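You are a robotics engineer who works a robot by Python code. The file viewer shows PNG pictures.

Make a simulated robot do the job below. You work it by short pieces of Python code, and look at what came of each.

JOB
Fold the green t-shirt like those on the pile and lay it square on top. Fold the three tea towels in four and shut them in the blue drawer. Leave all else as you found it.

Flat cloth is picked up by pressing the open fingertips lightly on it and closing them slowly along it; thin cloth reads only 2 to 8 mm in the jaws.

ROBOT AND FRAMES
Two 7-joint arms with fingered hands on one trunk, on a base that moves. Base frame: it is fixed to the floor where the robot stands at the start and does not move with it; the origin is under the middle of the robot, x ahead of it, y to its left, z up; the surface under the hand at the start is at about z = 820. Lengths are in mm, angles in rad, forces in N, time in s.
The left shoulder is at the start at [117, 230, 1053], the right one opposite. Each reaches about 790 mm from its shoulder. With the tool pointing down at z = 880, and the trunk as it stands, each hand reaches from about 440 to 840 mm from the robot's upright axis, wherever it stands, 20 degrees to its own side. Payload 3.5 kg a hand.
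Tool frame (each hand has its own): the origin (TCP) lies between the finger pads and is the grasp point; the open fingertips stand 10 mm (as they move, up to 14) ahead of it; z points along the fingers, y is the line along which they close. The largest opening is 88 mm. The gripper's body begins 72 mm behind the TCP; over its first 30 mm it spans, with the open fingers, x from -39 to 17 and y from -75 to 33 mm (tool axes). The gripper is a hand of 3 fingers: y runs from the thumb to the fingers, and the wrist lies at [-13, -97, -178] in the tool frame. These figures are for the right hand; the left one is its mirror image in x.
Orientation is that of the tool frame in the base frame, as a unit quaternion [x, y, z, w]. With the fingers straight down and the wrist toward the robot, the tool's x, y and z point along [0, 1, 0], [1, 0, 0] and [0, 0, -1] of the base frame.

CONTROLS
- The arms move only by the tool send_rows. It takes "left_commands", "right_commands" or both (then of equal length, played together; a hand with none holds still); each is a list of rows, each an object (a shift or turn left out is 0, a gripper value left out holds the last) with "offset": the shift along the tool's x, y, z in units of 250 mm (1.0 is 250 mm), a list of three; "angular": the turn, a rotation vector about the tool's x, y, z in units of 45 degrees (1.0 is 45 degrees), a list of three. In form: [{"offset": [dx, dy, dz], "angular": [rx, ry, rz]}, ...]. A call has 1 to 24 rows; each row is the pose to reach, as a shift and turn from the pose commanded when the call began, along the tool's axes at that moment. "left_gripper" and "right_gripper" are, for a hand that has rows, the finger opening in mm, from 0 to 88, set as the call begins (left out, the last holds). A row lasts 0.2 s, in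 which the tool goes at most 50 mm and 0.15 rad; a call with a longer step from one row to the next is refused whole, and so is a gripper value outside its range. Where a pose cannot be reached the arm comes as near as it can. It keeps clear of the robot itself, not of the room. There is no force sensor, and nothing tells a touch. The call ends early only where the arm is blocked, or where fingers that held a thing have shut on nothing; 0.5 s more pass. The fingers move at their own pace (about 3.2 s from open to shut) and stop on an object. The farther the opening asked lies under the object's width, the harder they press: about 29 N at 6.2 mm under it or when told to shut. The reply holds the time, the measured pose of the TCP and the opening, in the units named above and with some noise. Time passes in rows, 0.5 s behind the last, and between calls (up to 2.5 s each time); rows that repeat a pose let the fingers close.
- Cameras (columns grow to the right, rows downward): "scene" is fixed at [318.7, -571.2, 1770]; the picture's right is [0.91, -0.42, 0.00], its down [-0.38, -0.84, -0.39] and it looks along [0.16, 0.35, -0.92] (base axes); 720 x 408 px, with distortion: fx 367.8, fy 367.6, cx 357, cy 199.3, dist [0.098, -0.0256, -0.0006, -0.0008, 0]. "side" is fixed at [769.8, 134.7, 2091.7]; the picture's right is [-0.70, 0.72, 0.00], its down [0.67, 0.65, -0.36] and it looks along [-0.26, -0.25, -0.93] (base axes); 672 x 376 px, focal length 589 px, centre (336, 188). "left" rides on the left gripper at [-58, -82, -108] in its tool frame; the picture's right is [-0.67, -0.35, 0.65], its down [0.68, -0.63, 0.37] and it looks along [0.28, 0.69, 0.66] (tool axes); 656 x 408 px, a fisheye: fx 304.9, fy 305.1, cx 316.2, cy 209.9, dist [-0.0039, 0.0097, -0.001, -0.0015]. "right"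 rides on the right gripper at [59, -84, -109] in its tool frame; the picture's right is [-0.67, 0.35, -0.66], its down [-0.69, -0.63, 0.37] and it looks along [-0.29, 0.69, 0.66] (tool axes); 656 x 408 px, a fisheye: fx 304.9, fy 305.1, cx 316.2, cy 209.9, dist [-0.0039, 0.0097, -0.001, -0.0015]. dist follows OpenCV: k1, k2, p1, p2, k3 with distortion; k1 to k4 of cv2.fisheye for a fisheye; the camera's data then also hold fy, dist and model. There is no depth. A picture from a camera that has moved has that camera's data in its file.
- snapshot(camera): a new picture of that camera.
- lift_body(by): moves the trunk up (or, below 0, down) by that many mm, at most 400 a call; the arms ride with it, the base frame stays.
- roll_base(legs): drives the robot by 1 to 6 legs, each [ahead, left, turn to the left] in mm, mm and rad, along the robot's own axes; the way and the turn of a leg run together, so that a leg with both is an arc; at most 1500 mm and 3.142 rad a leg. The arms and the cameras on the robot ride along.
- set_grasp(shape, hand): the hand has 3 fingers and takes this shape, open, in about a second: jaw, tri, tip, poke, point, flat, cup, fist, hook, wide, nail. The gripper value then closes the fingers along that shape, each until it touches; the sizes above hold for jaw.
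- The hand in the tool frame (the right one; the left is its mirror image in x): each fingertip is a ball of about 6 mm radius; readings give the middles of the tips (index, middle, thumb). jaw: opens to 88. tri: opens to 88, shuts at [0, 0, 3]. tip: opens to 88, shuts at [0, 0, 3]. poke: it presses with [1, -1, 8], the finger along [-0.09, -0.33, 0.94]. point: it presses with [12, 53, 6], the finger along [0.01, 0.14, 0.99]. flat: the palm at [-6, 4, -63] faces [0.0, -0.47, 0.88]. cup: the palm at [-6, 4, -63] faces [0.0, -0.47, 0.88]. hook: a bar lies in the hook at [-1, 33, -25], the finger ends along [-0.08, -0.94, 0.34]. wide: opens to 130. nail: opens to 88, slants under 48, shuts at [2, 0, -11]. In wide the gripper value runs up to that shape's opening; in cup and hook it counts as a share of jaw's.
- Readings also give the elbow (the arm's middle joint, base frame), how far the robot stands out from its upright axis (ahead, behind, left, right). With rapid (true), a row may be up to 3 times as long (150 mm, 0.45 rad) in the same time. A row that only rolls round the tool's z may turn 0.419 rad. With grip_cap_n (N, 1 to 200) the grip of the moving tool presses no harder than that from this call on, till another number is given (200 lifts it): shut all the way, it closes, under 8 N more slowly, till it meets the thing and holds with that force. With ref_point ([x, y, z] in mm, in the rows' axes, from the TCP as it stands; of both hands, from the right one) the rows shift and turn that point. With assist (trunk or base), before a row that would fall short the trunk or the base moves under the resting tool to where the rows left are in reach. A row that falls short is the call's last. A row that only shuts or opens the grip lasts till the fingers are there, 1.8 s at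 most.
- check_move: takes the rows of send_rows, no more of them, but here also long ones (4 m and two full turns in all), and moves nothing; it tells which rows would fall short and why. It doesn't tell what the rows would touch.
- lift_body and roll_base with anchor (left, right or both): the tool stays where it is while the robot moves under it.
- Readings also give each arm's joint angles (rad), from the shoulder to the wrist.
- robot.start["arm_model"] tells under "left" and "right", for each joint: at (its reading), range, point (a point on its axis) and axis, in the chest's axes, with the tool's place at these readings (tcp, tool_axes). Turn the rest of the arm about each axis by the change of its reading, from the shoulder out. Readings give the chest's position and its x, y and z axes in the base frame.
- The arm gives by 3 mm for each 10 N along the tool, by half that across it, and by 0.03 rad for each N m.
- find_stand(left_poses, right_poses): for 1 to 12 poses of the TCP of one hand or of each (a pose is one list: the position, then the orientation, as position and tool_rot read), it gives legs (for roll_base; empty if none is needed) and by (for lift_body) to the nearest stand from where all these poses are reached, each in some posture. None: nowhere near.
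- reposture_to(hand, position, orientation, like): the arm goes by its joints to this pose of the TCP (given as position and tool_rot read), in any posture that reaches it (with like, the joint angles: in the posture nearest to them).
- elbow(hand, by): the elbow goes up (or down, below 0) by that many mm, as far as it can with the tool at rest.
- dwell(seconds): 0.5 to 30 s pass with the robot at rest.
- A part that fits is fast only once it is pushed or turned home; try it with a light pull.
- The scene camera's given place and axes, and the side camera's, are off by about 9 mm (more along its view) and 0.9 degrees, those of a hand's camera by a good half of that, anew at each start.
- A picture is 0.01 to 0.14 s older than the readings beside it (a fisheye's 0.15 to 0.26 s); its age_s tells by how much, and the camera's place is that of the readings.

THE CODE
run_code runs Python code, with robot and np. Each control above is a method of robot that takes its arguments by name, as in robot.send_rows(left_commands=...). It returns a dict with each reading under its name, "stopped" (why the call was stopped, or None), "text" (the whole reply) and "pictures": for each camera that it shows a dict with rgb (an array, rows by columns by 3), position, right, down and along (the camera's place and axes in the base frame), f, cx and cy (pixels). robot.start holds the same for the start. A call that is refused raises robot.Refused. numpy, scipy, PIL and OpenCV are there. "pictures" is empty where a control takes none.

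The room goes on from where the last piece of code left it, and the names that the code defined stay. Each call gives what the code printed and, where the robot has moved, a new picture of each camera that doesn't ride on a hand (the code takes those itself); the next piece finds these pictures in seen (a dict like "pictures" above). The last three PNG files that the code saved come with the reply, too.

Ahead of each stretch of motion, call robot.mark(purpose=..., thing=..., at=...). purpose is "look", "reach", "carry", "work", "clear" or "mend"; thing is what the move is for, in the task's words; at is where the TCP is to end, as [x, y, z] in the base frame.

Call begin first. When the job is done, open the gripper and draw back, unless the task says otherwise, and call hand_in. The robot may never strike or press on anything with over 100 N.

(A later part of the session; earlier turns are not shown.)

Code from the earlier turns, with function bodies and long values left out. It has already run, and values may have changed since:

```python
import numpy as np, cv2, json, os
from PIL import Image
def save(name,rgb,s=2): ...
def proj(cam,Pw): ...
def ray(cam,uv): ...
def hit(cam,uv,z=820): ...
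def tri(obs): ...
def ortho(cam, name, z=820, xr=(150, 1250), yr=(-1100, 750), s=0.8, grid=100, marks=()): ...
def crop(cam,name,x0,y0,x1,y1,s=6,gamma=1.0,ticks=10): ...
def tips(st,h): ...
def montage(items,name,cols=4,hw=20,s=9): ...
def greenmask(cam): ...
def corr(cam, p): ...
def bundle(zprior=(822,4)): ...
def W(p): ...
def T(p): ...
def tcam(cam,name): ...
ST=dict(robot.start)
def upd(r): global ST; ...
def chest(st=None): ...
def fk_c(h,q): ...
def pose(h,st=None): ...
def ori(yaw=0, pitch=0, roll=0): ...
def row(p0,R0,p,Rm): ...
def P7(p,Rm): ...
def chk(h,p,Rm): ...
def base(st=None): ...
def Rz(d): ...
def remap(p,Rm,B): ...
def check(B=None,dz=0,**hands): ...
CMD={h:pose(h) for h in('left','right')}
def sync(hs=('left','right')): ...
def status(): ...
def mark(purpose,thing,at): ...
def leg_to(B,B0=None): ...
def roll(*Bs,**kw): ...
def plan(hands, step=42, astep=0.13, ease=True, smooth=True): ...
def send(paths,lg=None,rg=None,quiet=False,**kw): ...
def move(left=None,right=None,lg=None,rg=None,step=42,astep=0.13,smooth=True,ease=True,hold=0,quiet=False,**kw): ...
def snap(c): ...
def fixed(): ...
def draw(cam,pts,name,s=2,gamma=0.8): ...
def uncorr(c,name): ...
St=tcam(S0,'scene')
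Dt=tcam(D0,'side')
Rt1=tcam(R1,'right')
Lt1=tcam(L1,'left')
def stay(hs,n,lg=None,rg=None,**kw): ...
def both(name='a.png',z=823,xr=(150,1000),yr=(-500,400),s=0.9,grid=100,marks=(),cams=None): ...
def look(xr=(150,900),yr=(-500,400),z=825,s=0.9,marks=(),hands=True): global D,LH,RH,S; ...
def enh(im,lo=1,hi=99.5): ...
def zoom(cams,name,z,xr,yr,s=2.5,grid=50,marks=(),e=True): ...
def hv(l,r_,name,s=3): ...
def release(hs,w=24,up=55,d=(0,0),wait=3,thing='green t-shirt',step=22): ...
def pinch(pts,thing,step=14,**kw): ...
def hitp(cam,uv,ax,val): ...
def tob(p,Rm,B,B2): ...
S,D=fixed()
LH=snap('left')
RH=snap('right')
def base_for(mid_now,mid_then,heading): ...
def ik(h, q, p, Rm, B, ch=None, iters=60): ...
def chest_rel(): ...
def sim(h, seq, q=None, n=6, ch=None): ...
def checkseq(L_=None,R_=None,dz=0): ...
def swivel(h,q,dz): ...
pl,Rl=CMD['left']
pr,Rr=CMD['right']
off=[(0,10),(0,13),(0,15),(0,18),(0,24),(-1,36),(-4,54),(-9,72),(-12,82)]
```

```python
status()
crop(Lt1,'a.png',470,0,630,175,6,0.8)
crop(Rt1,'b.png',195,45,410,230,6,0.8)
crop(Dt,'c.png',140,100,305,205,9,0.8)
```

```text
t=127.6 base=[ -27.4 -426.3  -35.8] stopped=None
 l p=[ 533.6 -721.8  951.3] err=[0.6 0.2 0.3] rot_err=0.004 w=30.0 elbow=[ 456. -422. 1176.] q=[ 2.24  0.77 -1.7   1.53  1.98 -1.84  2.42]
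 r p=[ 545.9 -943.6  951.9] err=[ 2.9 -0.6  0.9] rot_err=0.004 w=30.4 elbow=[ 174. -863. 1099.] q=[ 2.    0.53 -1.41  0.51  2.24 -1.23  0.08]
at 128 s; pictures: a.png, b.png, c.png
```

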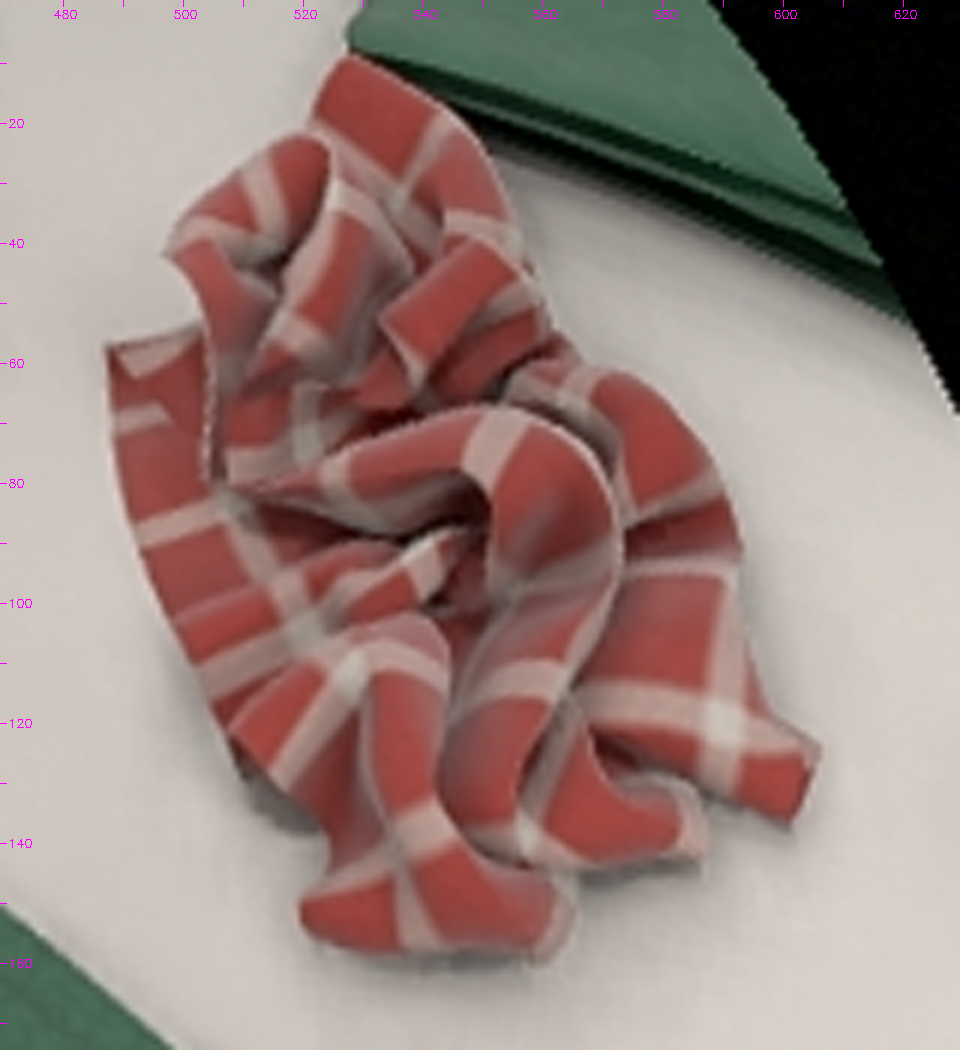

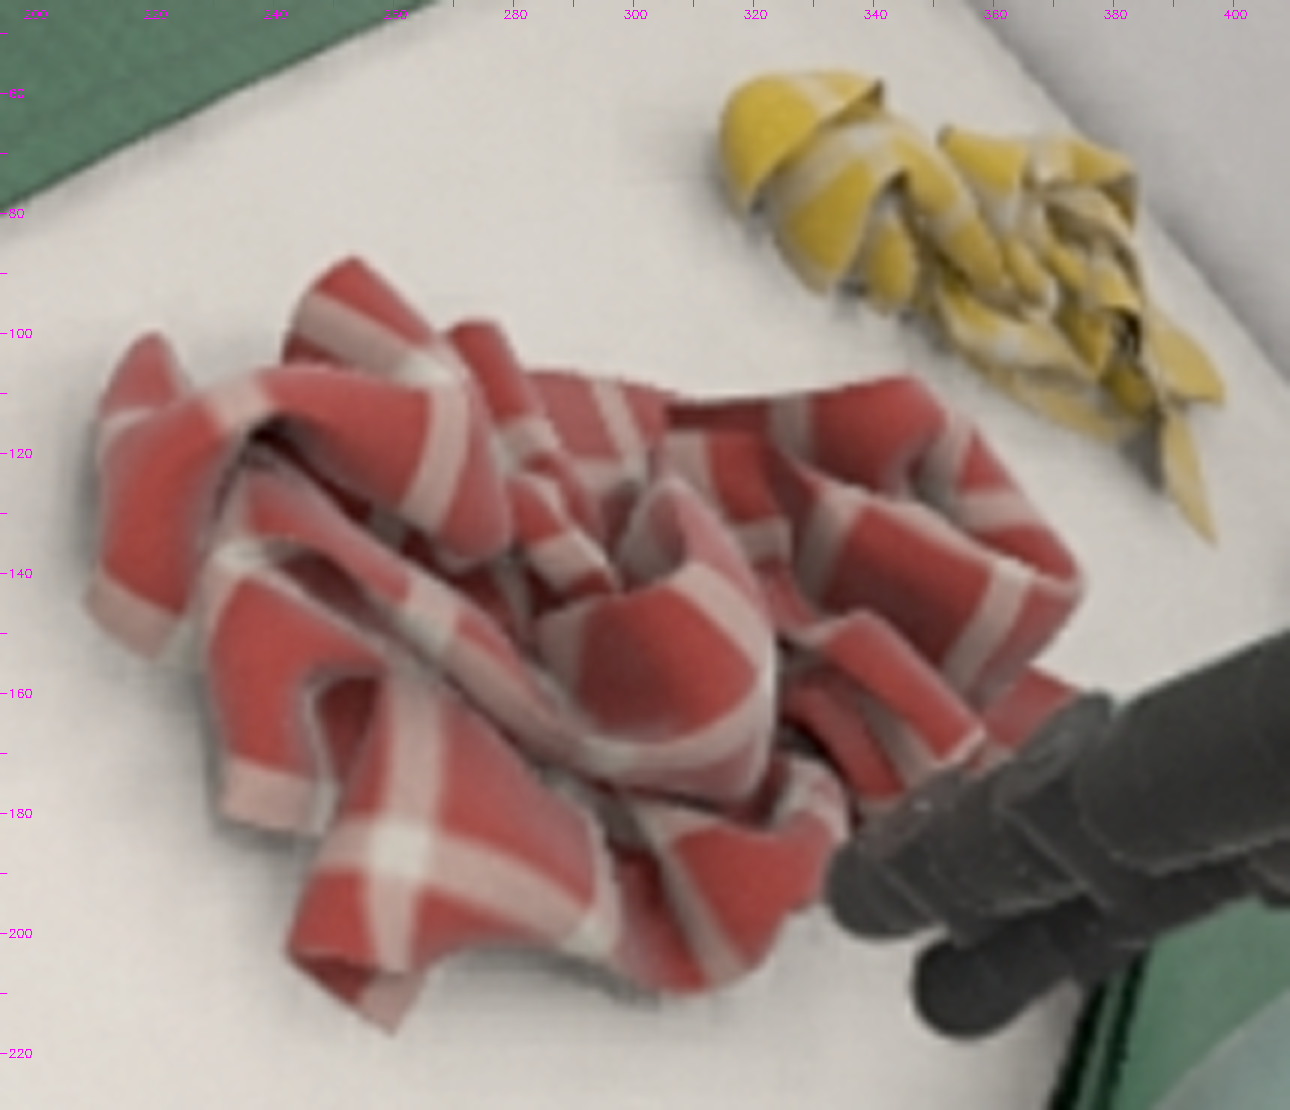

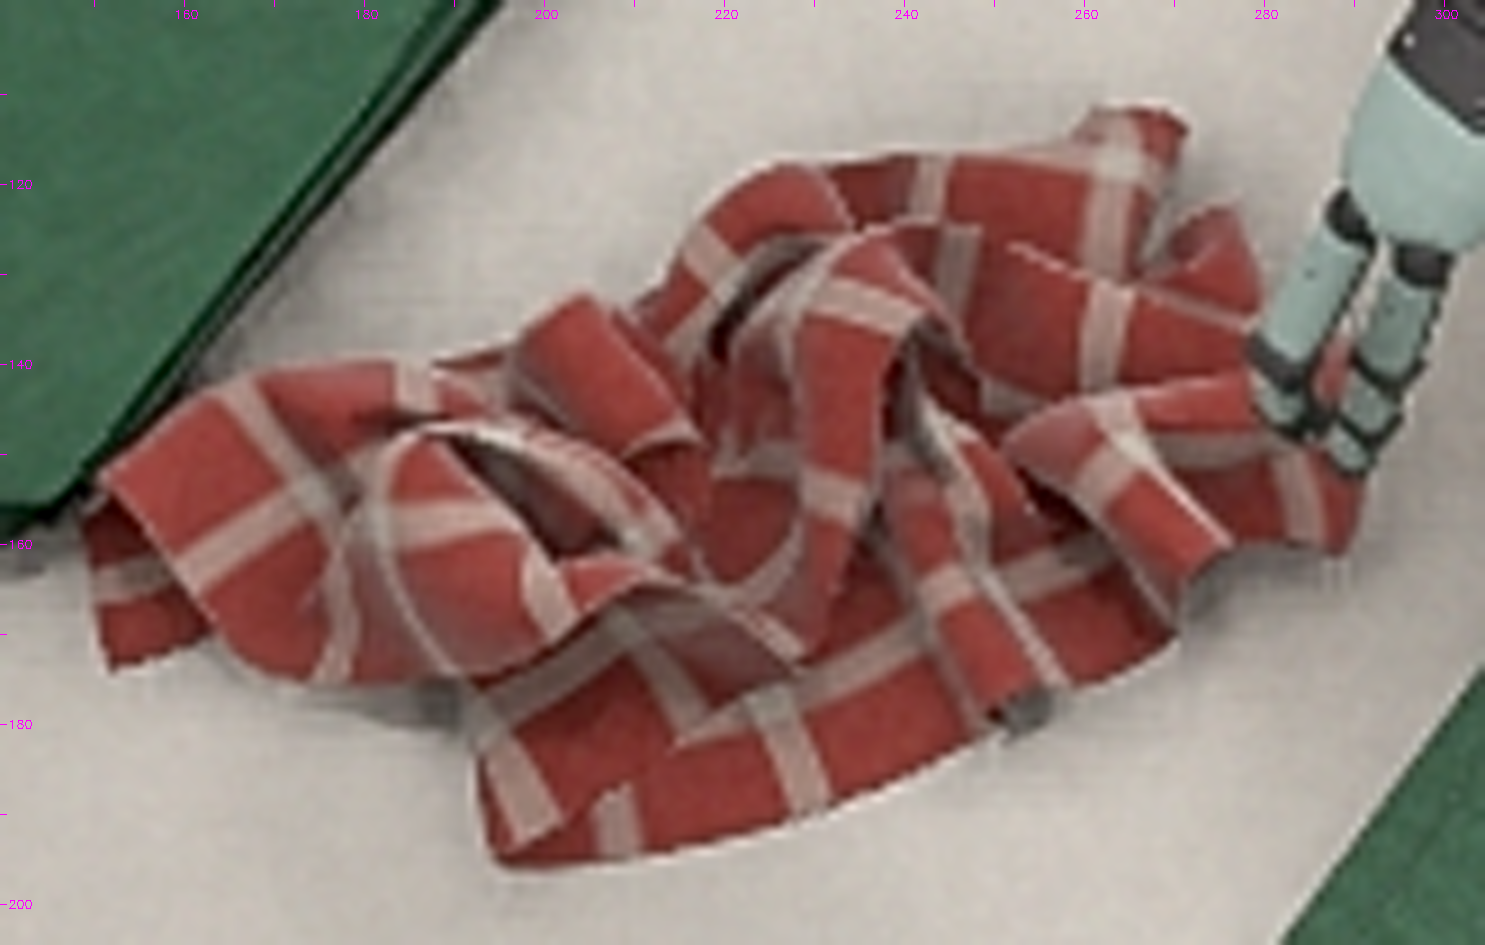

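```python
Cb=tuple(base())
print(tri([(S,proj(S,[622,-843,835])),(RH,proj(RH,[620,-850,835]))]), T([780.8,-707.8,822]))
Ls=[(Cb,[635,-835,900],ori(-52)),(Cb,[640,-847,830],ori(-52)),(Cb,[665,-820,1050],ori(-50,20)),(Cb,[660,-780,1280],ori(-48,50)),(Cb,[645,-750,1450],ori(-46,70))]
print(checkseq(Ls));sim('left',Ls)
```

```text
(array([ 629.67634158, -847.30722809,  820.1421254 ]), [0.9481186648328607, 0.9481186648329445]) [ 627.26889083 -846.85489819  822.        ]
left hand would fall short: row 2 (row 2: the arm is stretched; short by 12.0 mm and 0.0 rad; another posture of the arm reaches the last pose
l [ 635 -835  900] e=0 elbow [ 449. -493. 1064.] v -493..-427 zmin 1064 wrist [ 583. -747. 1081.] [ 1.89  0.47 -1.28  0.63  1.73 -1.18  0.65]
l [ 640 -847  830] e=0 elbow [ 420. -526. 1026.] v -526..-496 zmin 1026 wrist [ 588. -759. 1011.] [ 1.81  0.29 -1.27  0.34  1.71 -1.03  0.45]
l [ 665 -820 1050] e=0 elbow [ 476. -428. 1124.] v -493..-428 zmin 1044 wrist [ 574. -691. 1185.] [ 2.02  0.75 -1.3   0.97  1.53 -1.03  0.85]
l [ 660 -780 1280] e=0 elbow [ 470. -372. 1187.] v -412..-372 zmin 1137 wrist [ 534. -620. 1318.] [ 2.22  0.94 -1.22  1.15  1.17 -0.88  1.05]
l [ 645 -750 1450] e=0 elbow [ 438. -387. 1232.] v -387..-371 zmin 1194 wrist [ 513. -594. 1417.] [ 2.4   0.87 -1.16  0.9   0.98 -0.71  0.97]
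at 128 s; pictures: scene, side
```

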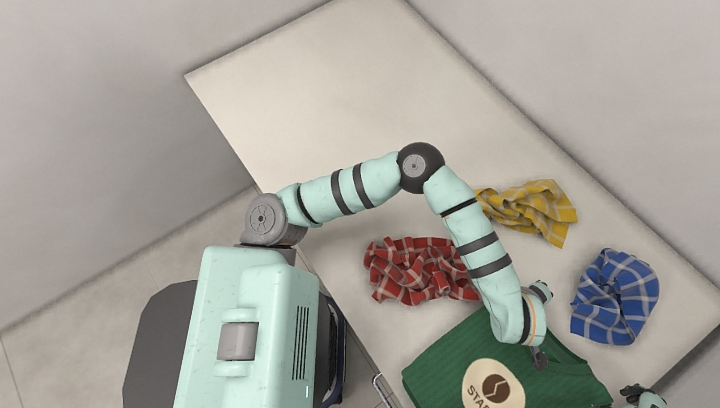

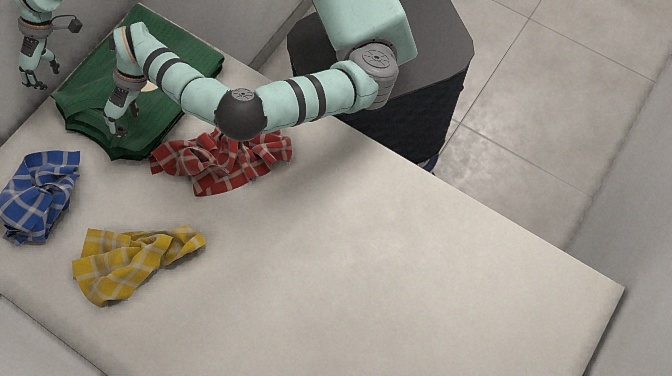

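```python
Ls=[(Cb,[622,-828,935],ori(-52))];Rs=[(Cb,[490,-895,1030],ori(0))]
c=checkseq(Ls,Rs);print(c);sim('right',Rs)
CH0=chest_rel();print(CH0)
if c.startswith('every'):
    mark('reach','blue tea towel',[646,-851,830])
    move(left=[Ls[0][1:]],right=[Rs[0][1:]],lg=30,rg=40)
    r=upd(robot.lift_body(by=-50));sync();status();CH1=chest_rel();print(CH1,r['text'][-420:])
    print(check(left=[([646,-851,829],ori(-52))]))
    look(xr=(500,950),yr=(-1050,-600),s=1.8,z=822)
```

```text
every row is in reach
r [ 490 -895 1030] e=0 elbow [ 106. -909. 1161.] v -909..-885 zmin 1111 wrist [ 389. -906. 1211.] [ 2.15  0.85 -1.49  1.11  2.2  -1.26  0.47]
(array([ 6.34702967e+01, -8.31529929e-01,  1.03640000e+03]), array([[ 9.57171244e-01,  2.14483185e-03,  2.89464549e-01],
       [-2.00497780e-03,  9.99991805e-01, -6.12387803e-04],
       [-2.89500000e-01,  0.00000000e+00,  9.57200000e-01]]))
rows 8
t=130.4 base=[ -27.4 -426.3  -35.8] stopped=None
 l p=[ 622.2 -828.3  935.4] err=[ 0.2 -0.3  0.4] rot_err=0.005 w=30.0 elbow=[ 455. -477. 1084.] q=[ 1.94  0.55 -1.27  0.77  1.74 -1.27  0.77]
 r p=[ 490.6 -895.  1030.1] err=[0.6 0.  0.1] rot_err=0.003 w=38.5 elbow=[ 105. -905. 1167.] q=[ 2.18  0.84 -1.54  1.11  2.23 -1.23  0.45]
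t=131.6 base=[ -27.4 -426.3  -35.8] stopped=None
 l p=[ 620.2 -826.4  887.4] err=[0. 0. 0.] rot_err=0.000 w=30.0 elbow=[ 487. -481.  969.] q=[ 1.81  0.55 -0.74  1.    1.41 -1.64  0.92]
 r p=[ 488.8 -893.3  982.3] err=[0. 0. 0.] rot_err=0.000 w=38.5 elbow=[ 126. -942. 1050.] q=[ 2.02  0.86 -1.    1.25  1.96 -1.6   0.72]
(array([ 88.07532596,  -1.03776527, 976.6       ]), array([[ 9.27104112e-01,  2.14483185e-03,  3.74832731e-01],
       [-1.87244777e-03,  9.99991805e-01, -1.01661151e-03],
       [-3.74800000e-01,  3.00000000e-04,  9.27100000e-01]])) 25.5, 2.7], [-8.9, 25.7, 2.8], [0.1, -27.1, 2.6]]
right_joint angles: [2.025, 0.862, -1.004, 1.253, 1.963, -1.595, 0.716]
right_elbow: [308.0, -899.0, 1050.0]
trunk travel left (down, up): [-73.0, 381.0]
robot x, y, heading: [56.5, -423.4, -0.428]
stands out: [810.0, 240.0, 340.0, 400.0]
chest position: [136.2, -460.9, 976.6]
chest axes: [[0.8427, -0.3865, -0.3748], [0.417, 0.9089, 0.0003], [0.3406, -0.1565, 0.9271]]
every row is in reach
at 132 s; pictures: scene, side, a.png, b.png
```

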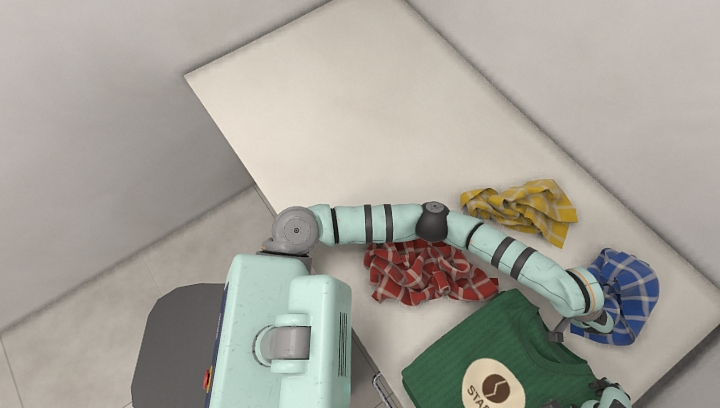

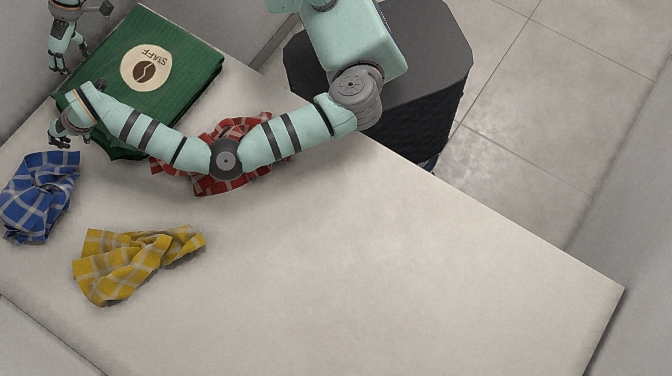

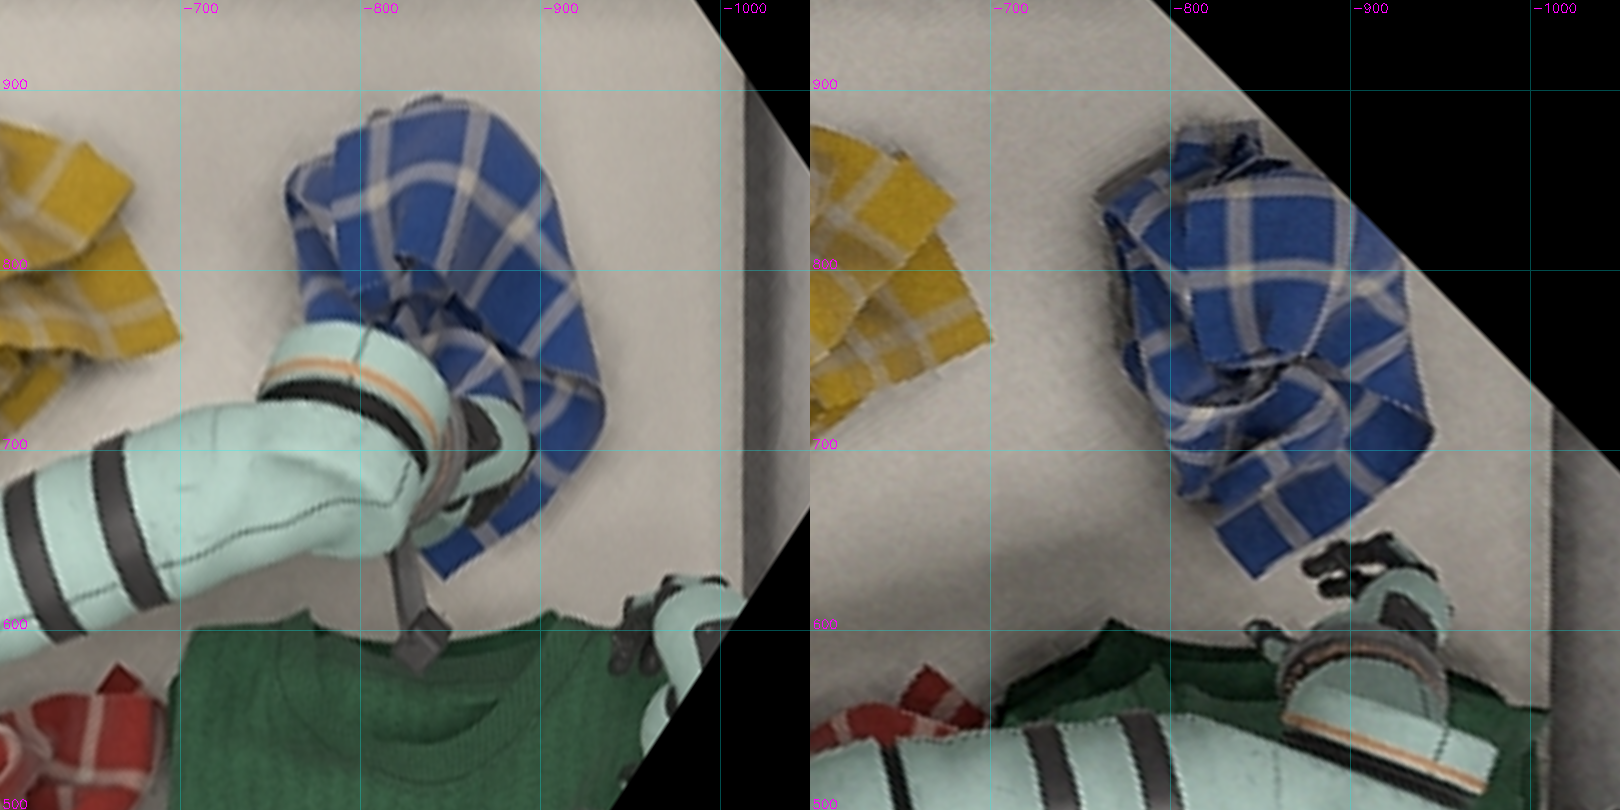

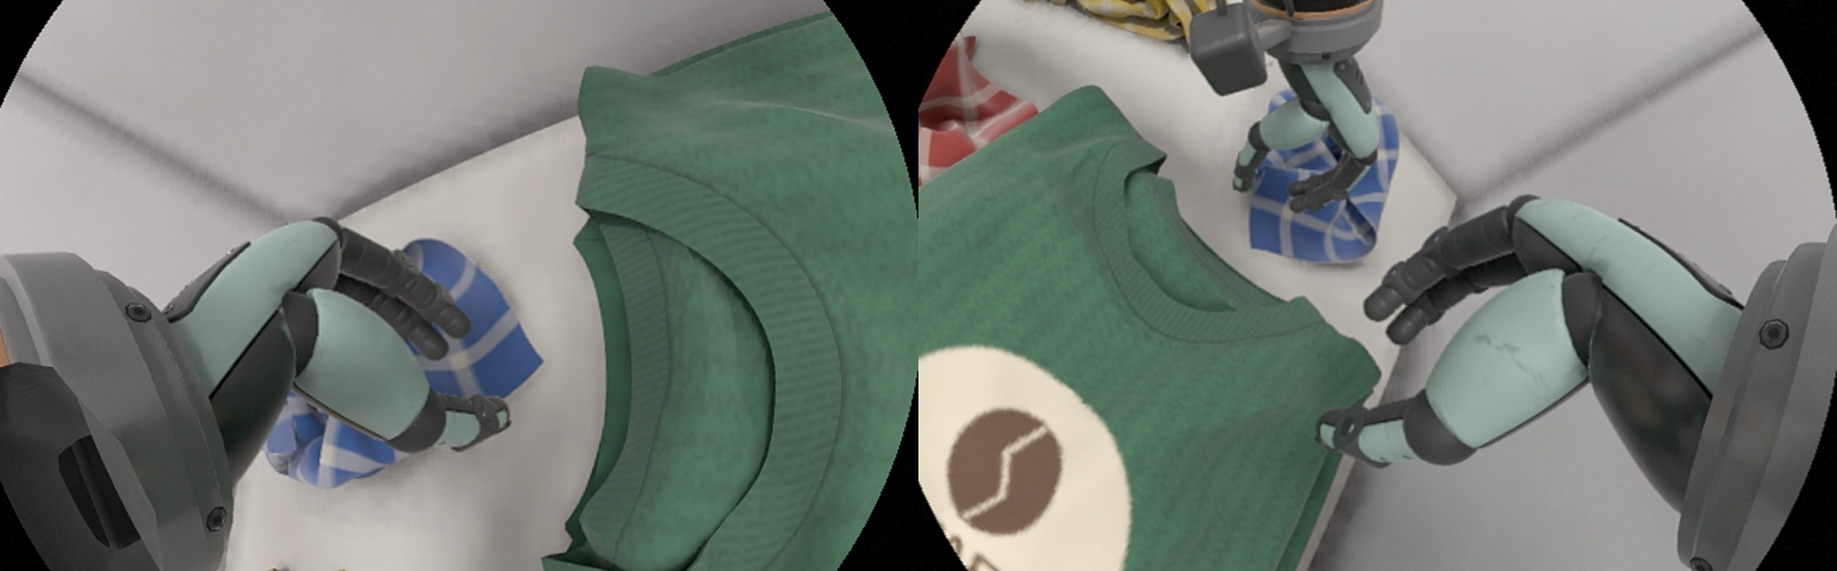

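```python
print(hit(LH,(543/1.4,361/1.4),821.5))
g=np.array([644,-850,828.5])
sim('left',[(Cb,g,ori(-52))])
mark('reach','blue tea towel',g)
move(left=[(g+[-3,3,26],ori(-52)),(g,ori(-52))],step=20)
mark('work','blue tea towel',g)
stay(('left',),1,lg=0)
LH=snap('left');RH=snap('right');crop(LH,'a.png',220,130,500,400,3,0.8)
Ls=[(Cb,[665,-820,1050],ori(-50,20)),(Cb,[660,-780,1280],ori(-48,50)),(Cb,[645,-750,1420],ori(-46,70))]
print(checkseq(Ls));sim('left',Ls)
```

```text
[ 625.12193368 -849.12663815  821.5       ]
l [ 644. -850.  828.] e=0 elbow [ 469. -508.  956.] v -508..-483 zmin 956 wrist [ 592. -762. 1009.] [ 1.8   0.43 -0.77  0.73  1.31 -1.4   0.72]
rows 5
t=133.2 base=[ -27.4 -426.3  -35.8] stopped=None
 l p=[ 645.5 -852.   830.5] err=[ 1.5 -2.   2. ] rot_err=0.005 w=30.3 elbow=[ 466. -512.  959.] q=[ 1.82  0.42 -0.76  0.7   1.3  -1.39  0.7 ]
 r p=[ 490.1 -894.3  980.2] err=[ 1.3 -1.1 -2.1] rot_err=0.002 w=38.5 elbow=[ 127. -941. 1050.] q=[ 2.02  0.86 -1.    1.24  1.96 -1.59  0.71]
rows 1
t=135.7 base=[ -27.4 -426.3  -35.8] stopped=None
 l p=[ 645.4 -851.7  830.5] err=[ 1.4 -1.7  2. ] rot_err=0.004 w=0.0 elbow=[ 465. -513.  960.] q=[ 1.82  0.42 -0.76  0.69  1.3  -1.4   0.7 ]
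 r p=[ 489.7 -894.4  980.1] err=[ 0.9 -1.1 -2.2] rot_err=0.002 w=38.5 elbow=[ 127. -942. 1049.] q=[ 2.02  0.86 -1.    1.25  1.96 -1.59  0.71]
every row is in reach
l [ 665 -820 1050] e=0 elbow [ 494. -463. 1030.] v -494..-463 zmin 964 wrist [ 574. -691. 1185.] [ 1.98  0.65 -0.66  1.    1.3  -1.5   0.84]
l [ 660 -780 1280] e=0 elbow [ 484. -438. 1102.] v -455..-438 zmin 1040 wrist [ 534. -620. 1318.] [ 2.2   0.76 -0.58  1.03  1.06 -1.26  0.79]
l [ 645 -750 1420] e=0 elbow [ 455. -438. 1152.] v -438..-436 zmin 1109 wrist [ 513. -594. 1387.] [ 2.39  0.74 -0.58  0.85  0.83 -0.95  0.69]
at 136 s; pictures: scene, side, a.png
```

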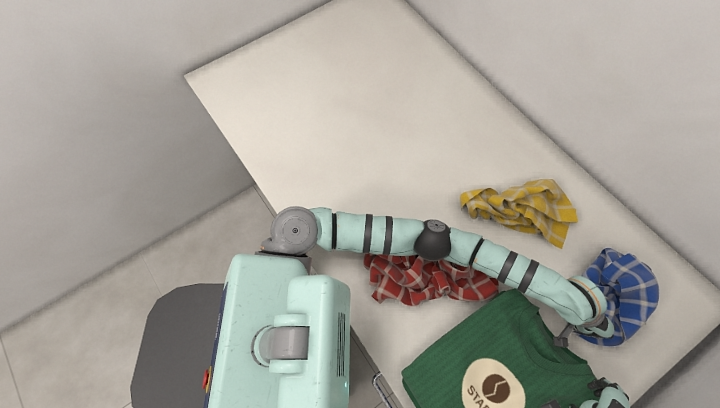

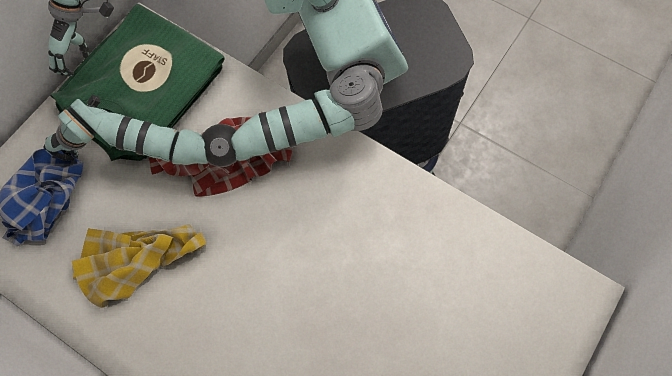

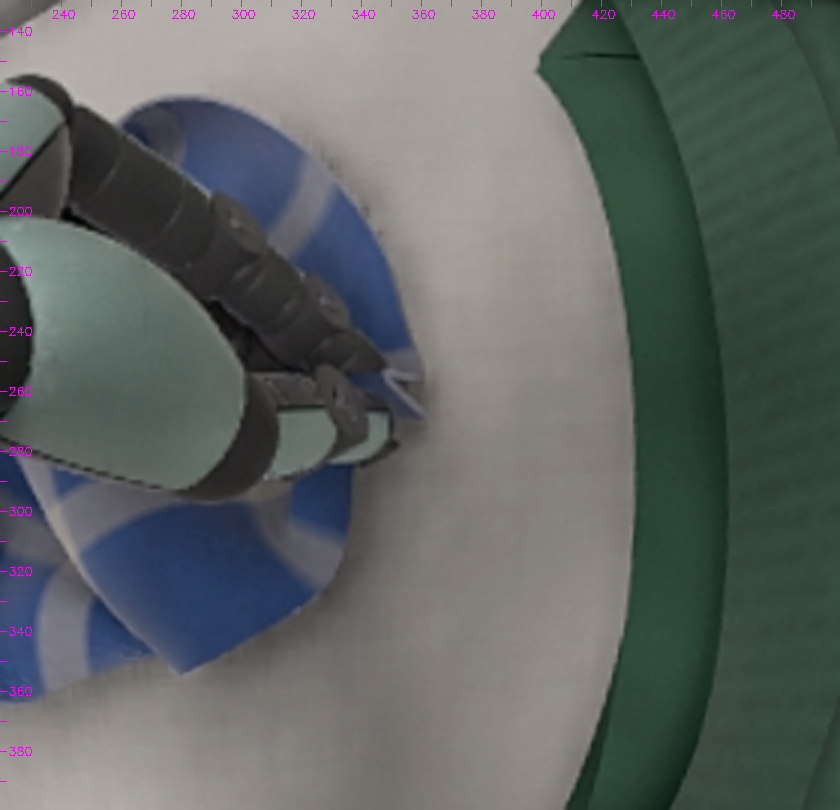

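```python
def hands(name='b.png',s=1.4,g=0.8):
    global LH,RH
    LH=snap('left');RH=snap('right')
    im=np.hstack([LH['rgb'],RH['rgb']]);im=(255*(im/255.)**g).astype(np.uint8)
    Image.fromarray(cv2.resize(im,None,fx=s,fy=s,interpolation=cv2.INTER_CUBIC)).save(name)
mark('carry','blue tea towel',[655,-750,1420])
move(left=[([668,-825,1050],ori(-50,20)),([670,-785,1280],ori(-48,50)),([655,-750,1420],ori(-46,70))],step=42)
S,D=fixed();hands()
crop(S,'a.png',480,130,720,400,4,0.8);crop(D,'c.png',0,60,220,320,4,0.8)
```

```text
rows 16
t=139.9 base=[ -27.4 -426.3  -35.8] stopped=None
 l p=[ 659.1 -752.3 1418.1] err=[ 4.1 -2.3 -1.9] rot_err=0.009 w=0.0 elbow=[ 444. -443. 1163.] q=[ 2.44  0.71 -0.6   0.73  0.86 -0.88  0.6 ]
 r p=[ 490.9 -894.8  979.1] err=[ 2.  -1.5 -3.2] rot_err=0.004 w=38.5 elbow=[ 126. -942. 1049.] q=[ 2.02  0.86 -1.    1.25  1.96 -1.59  0.71]
at 141 s; pictures: scene, side, b.png, a.png, c.png
```

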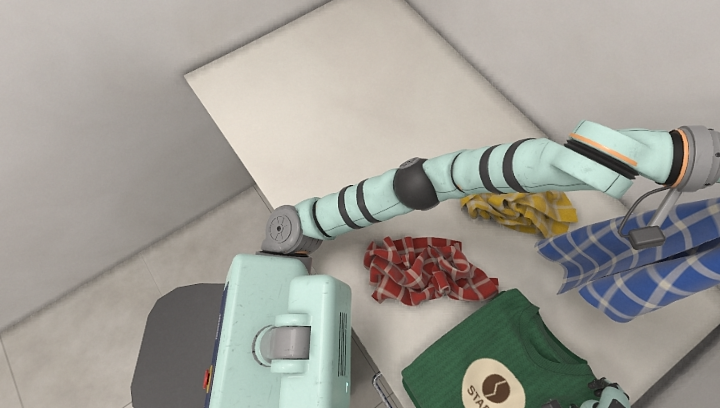

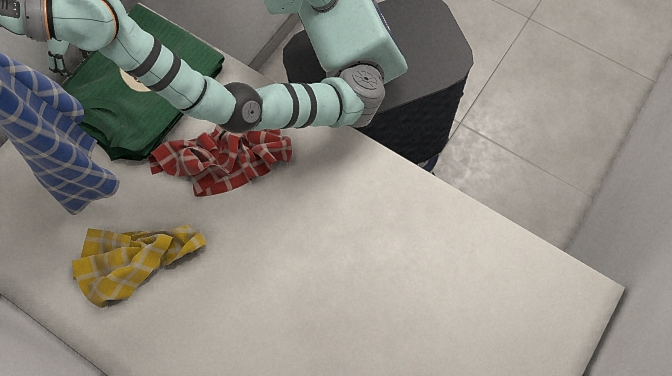

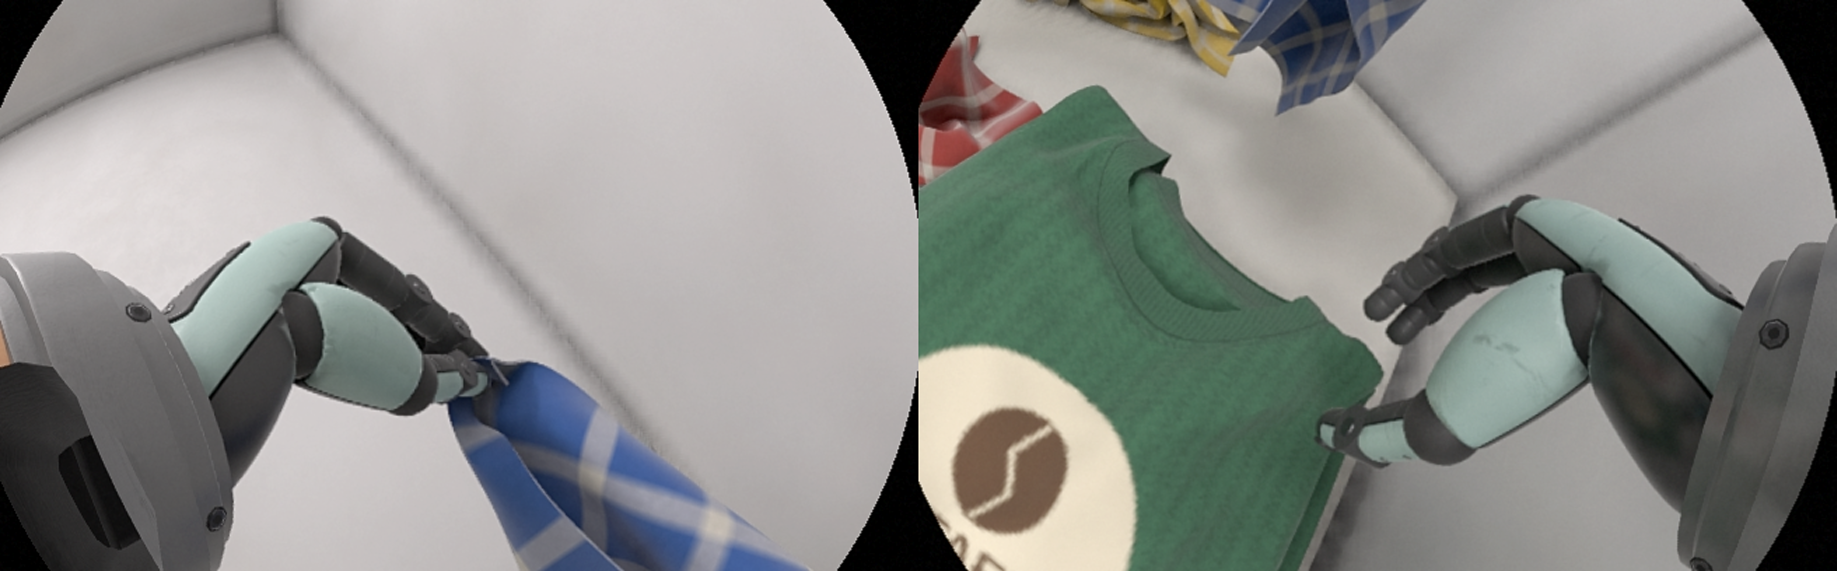

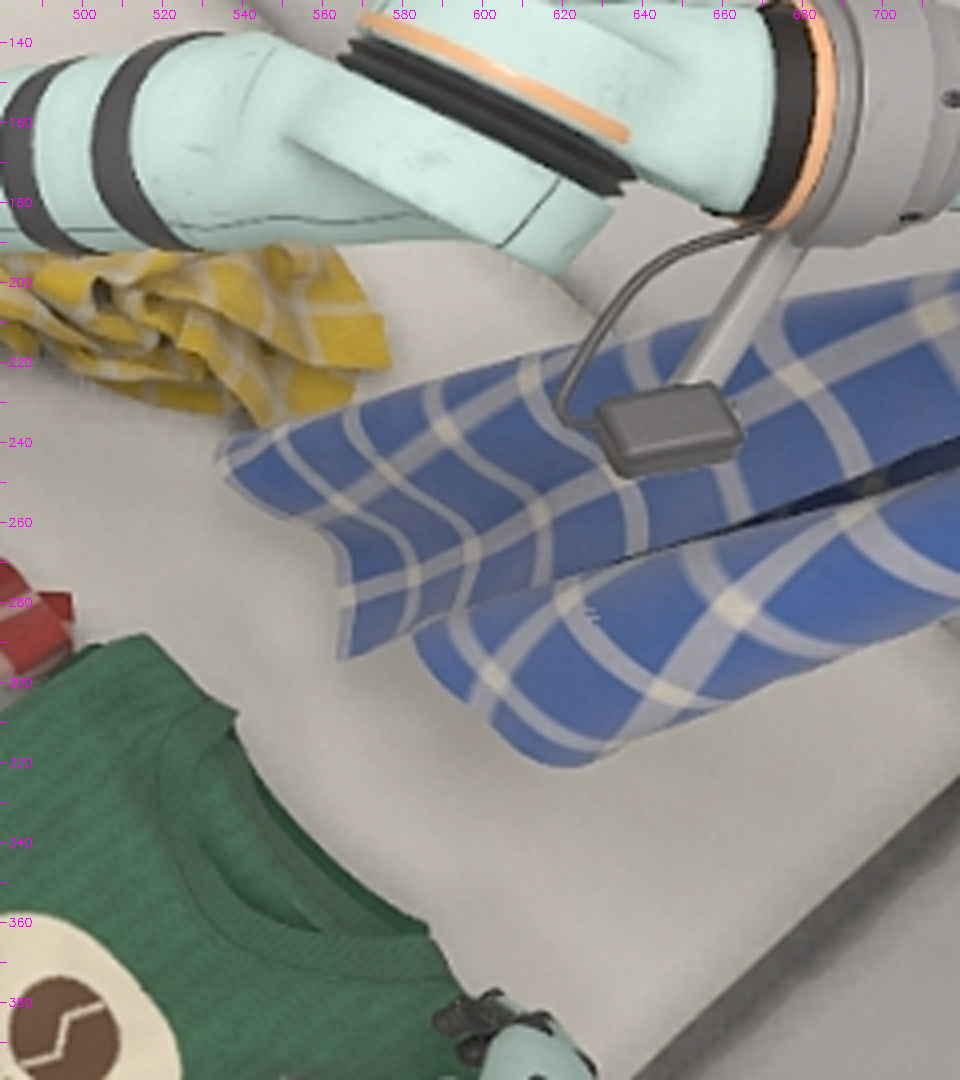

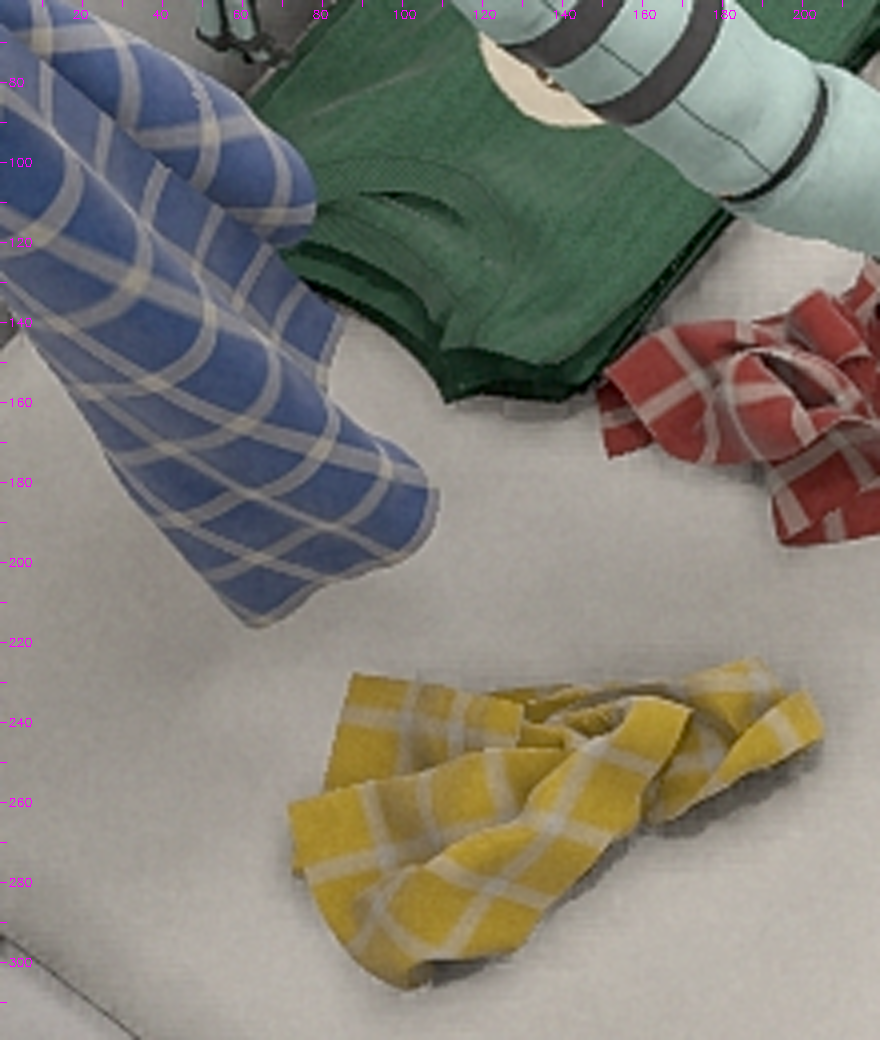

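```python
S,D=fixed();hands()
crop(S,'a.png',480,130,720,400,4,0.8);crop(D,'c.png',0,60,220,320,4,0.8)
print(tri([(S,(564.5,294)),(D,(86.5,138.5)),(RH,(1280/1.4-656,114/1.4))]))
print(ST['time_s'])
```

```text
(array([ 619.3452528 , -779.73576741,  934.34904066]), [18.96603720610819, 8.723214188350099, 18.67139019208626])
139.9
at 144 s; pictures: b.png, a.png, c.png
```

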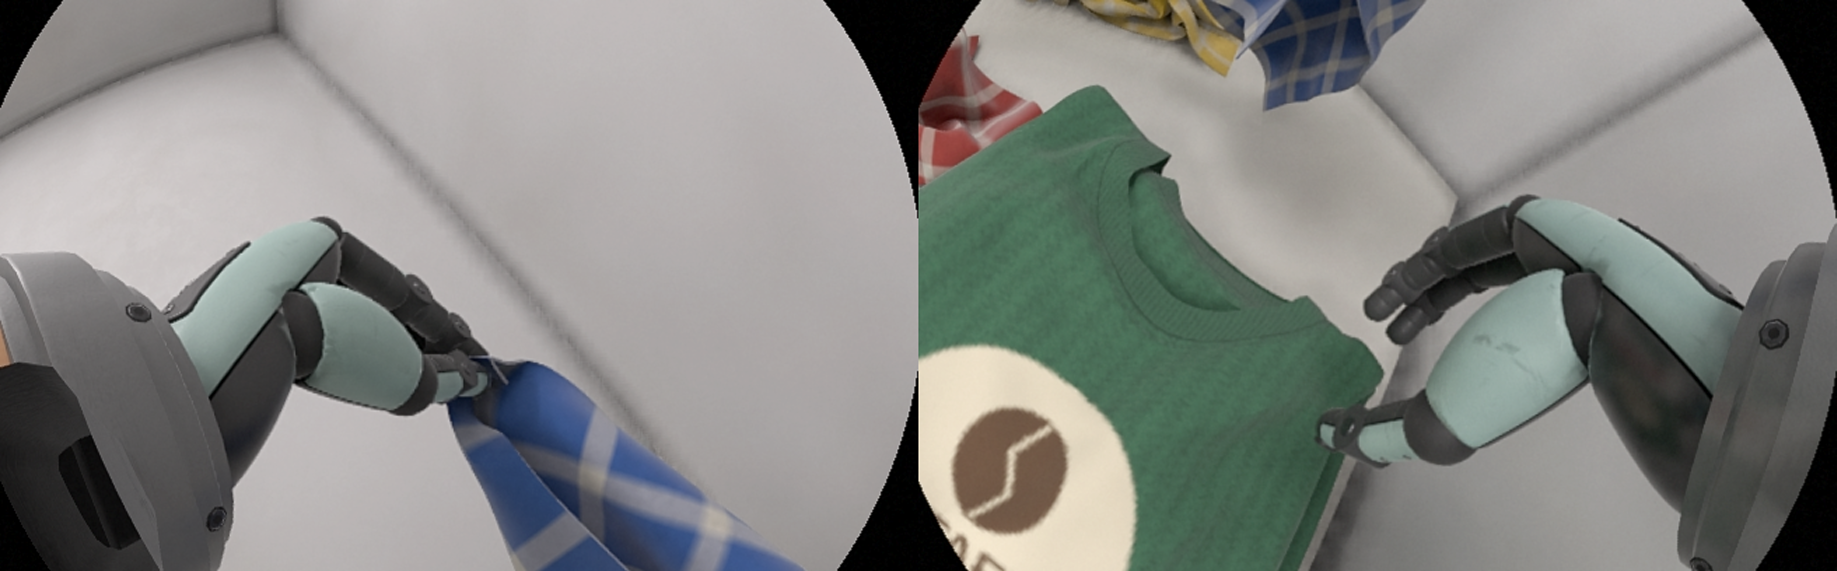

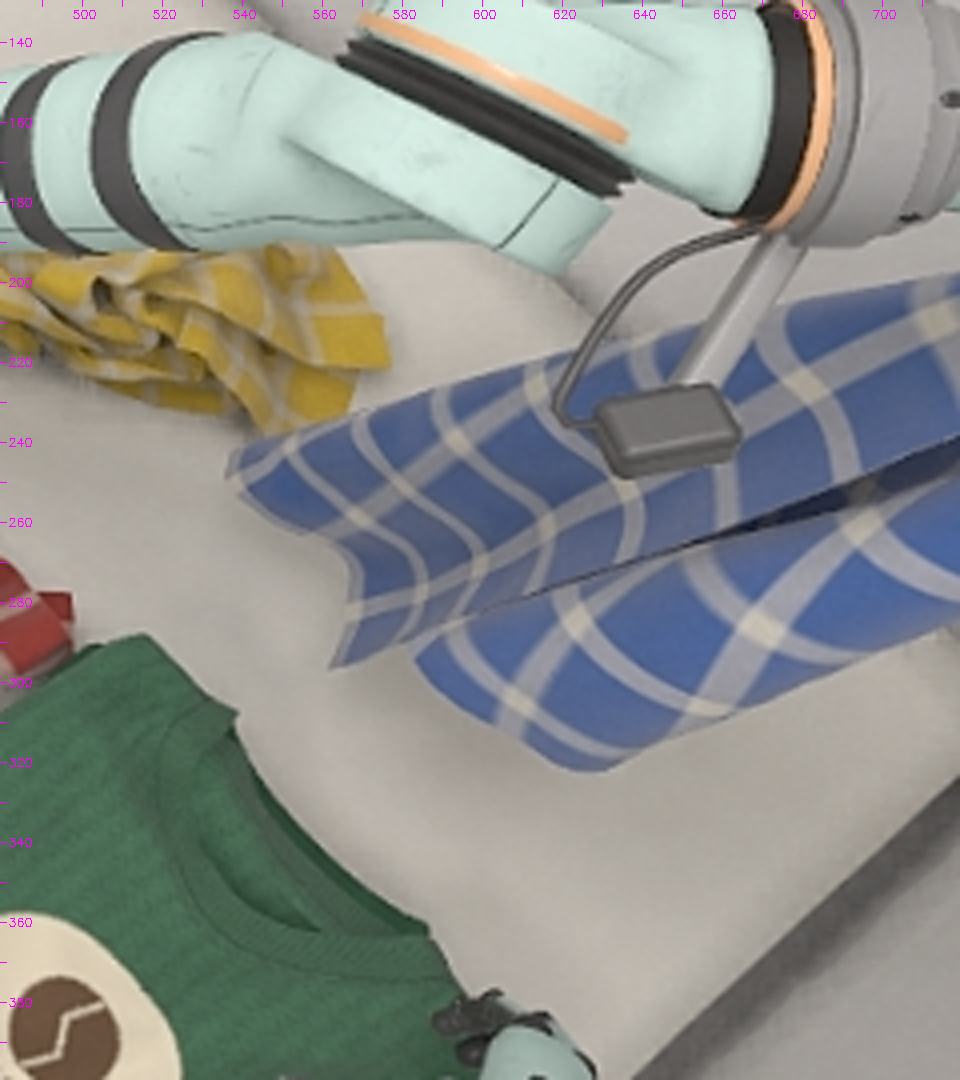

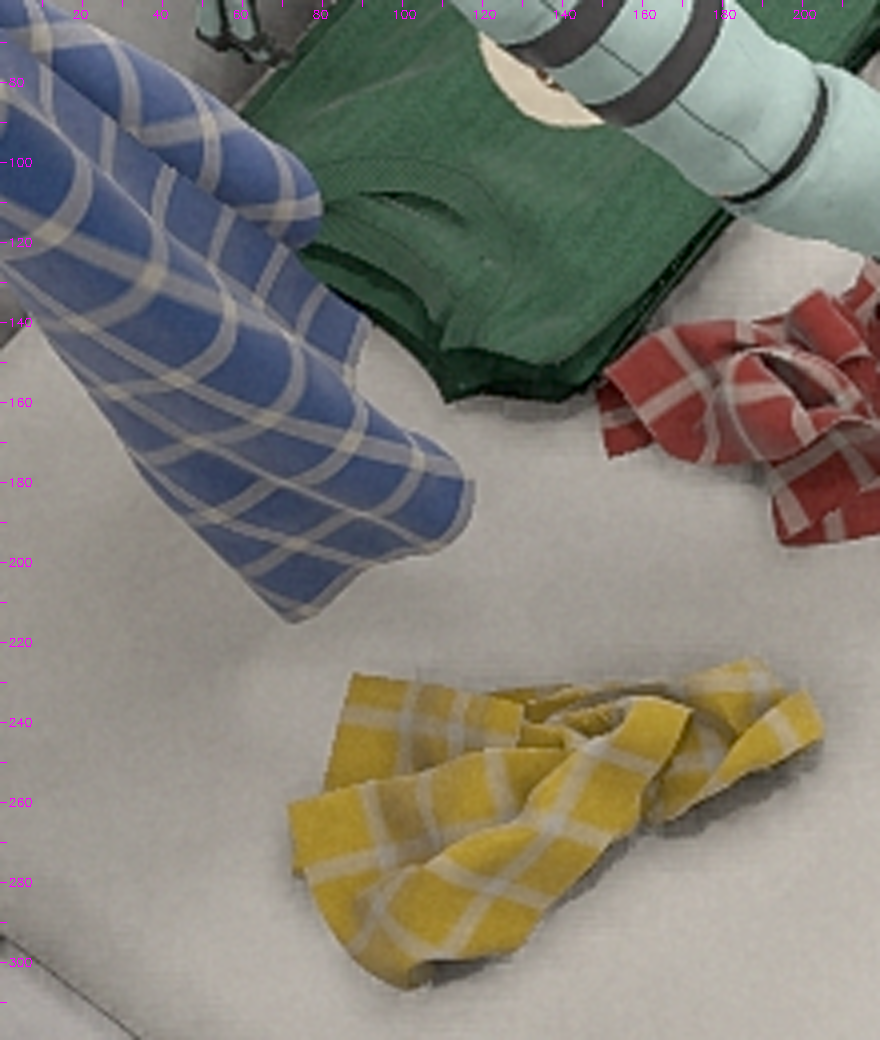

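```python
crop(Rt1,'a.png',150,240,420,408,5,0.7)
crop(St,'b.png',360,360,420,408,14,0.7)
for n,uv in dict(edge_top=(150,228),edge_bot=(146,236)).items(): print(n,hitp(Rt1,uv,0,223).round(0))
for u0 in(225,235,250): print(u0,[hitp(Rt1,uv,0,u0).round(0).tolist() for uv in[(171,269),(184,257),(262,340),(378,407)]])
```

```text
edge_top [ 223. -465.  780.]
edge_bot [ 223. -466.  753.]
225 [[225.0, -515.0, 720.0], [225.0, -514.0, 780.0], [225.0, -672.0, 720.0], [225.0, -933.0, 734.0]]
235 [[235.0, -517.0, 691.0], [235.0, -516.0, 756.0], [235.0, -687.0, 691.0], [235.0, -967.0, 706.0]]
250 [[250.0, -520.0, 648.0], [250.0, -519.0, 719.0], [250.0, -708.0, 647.0], [250.0, -1018.0, 664.0]]
at 144 s; pictures: a.png, b.png
```

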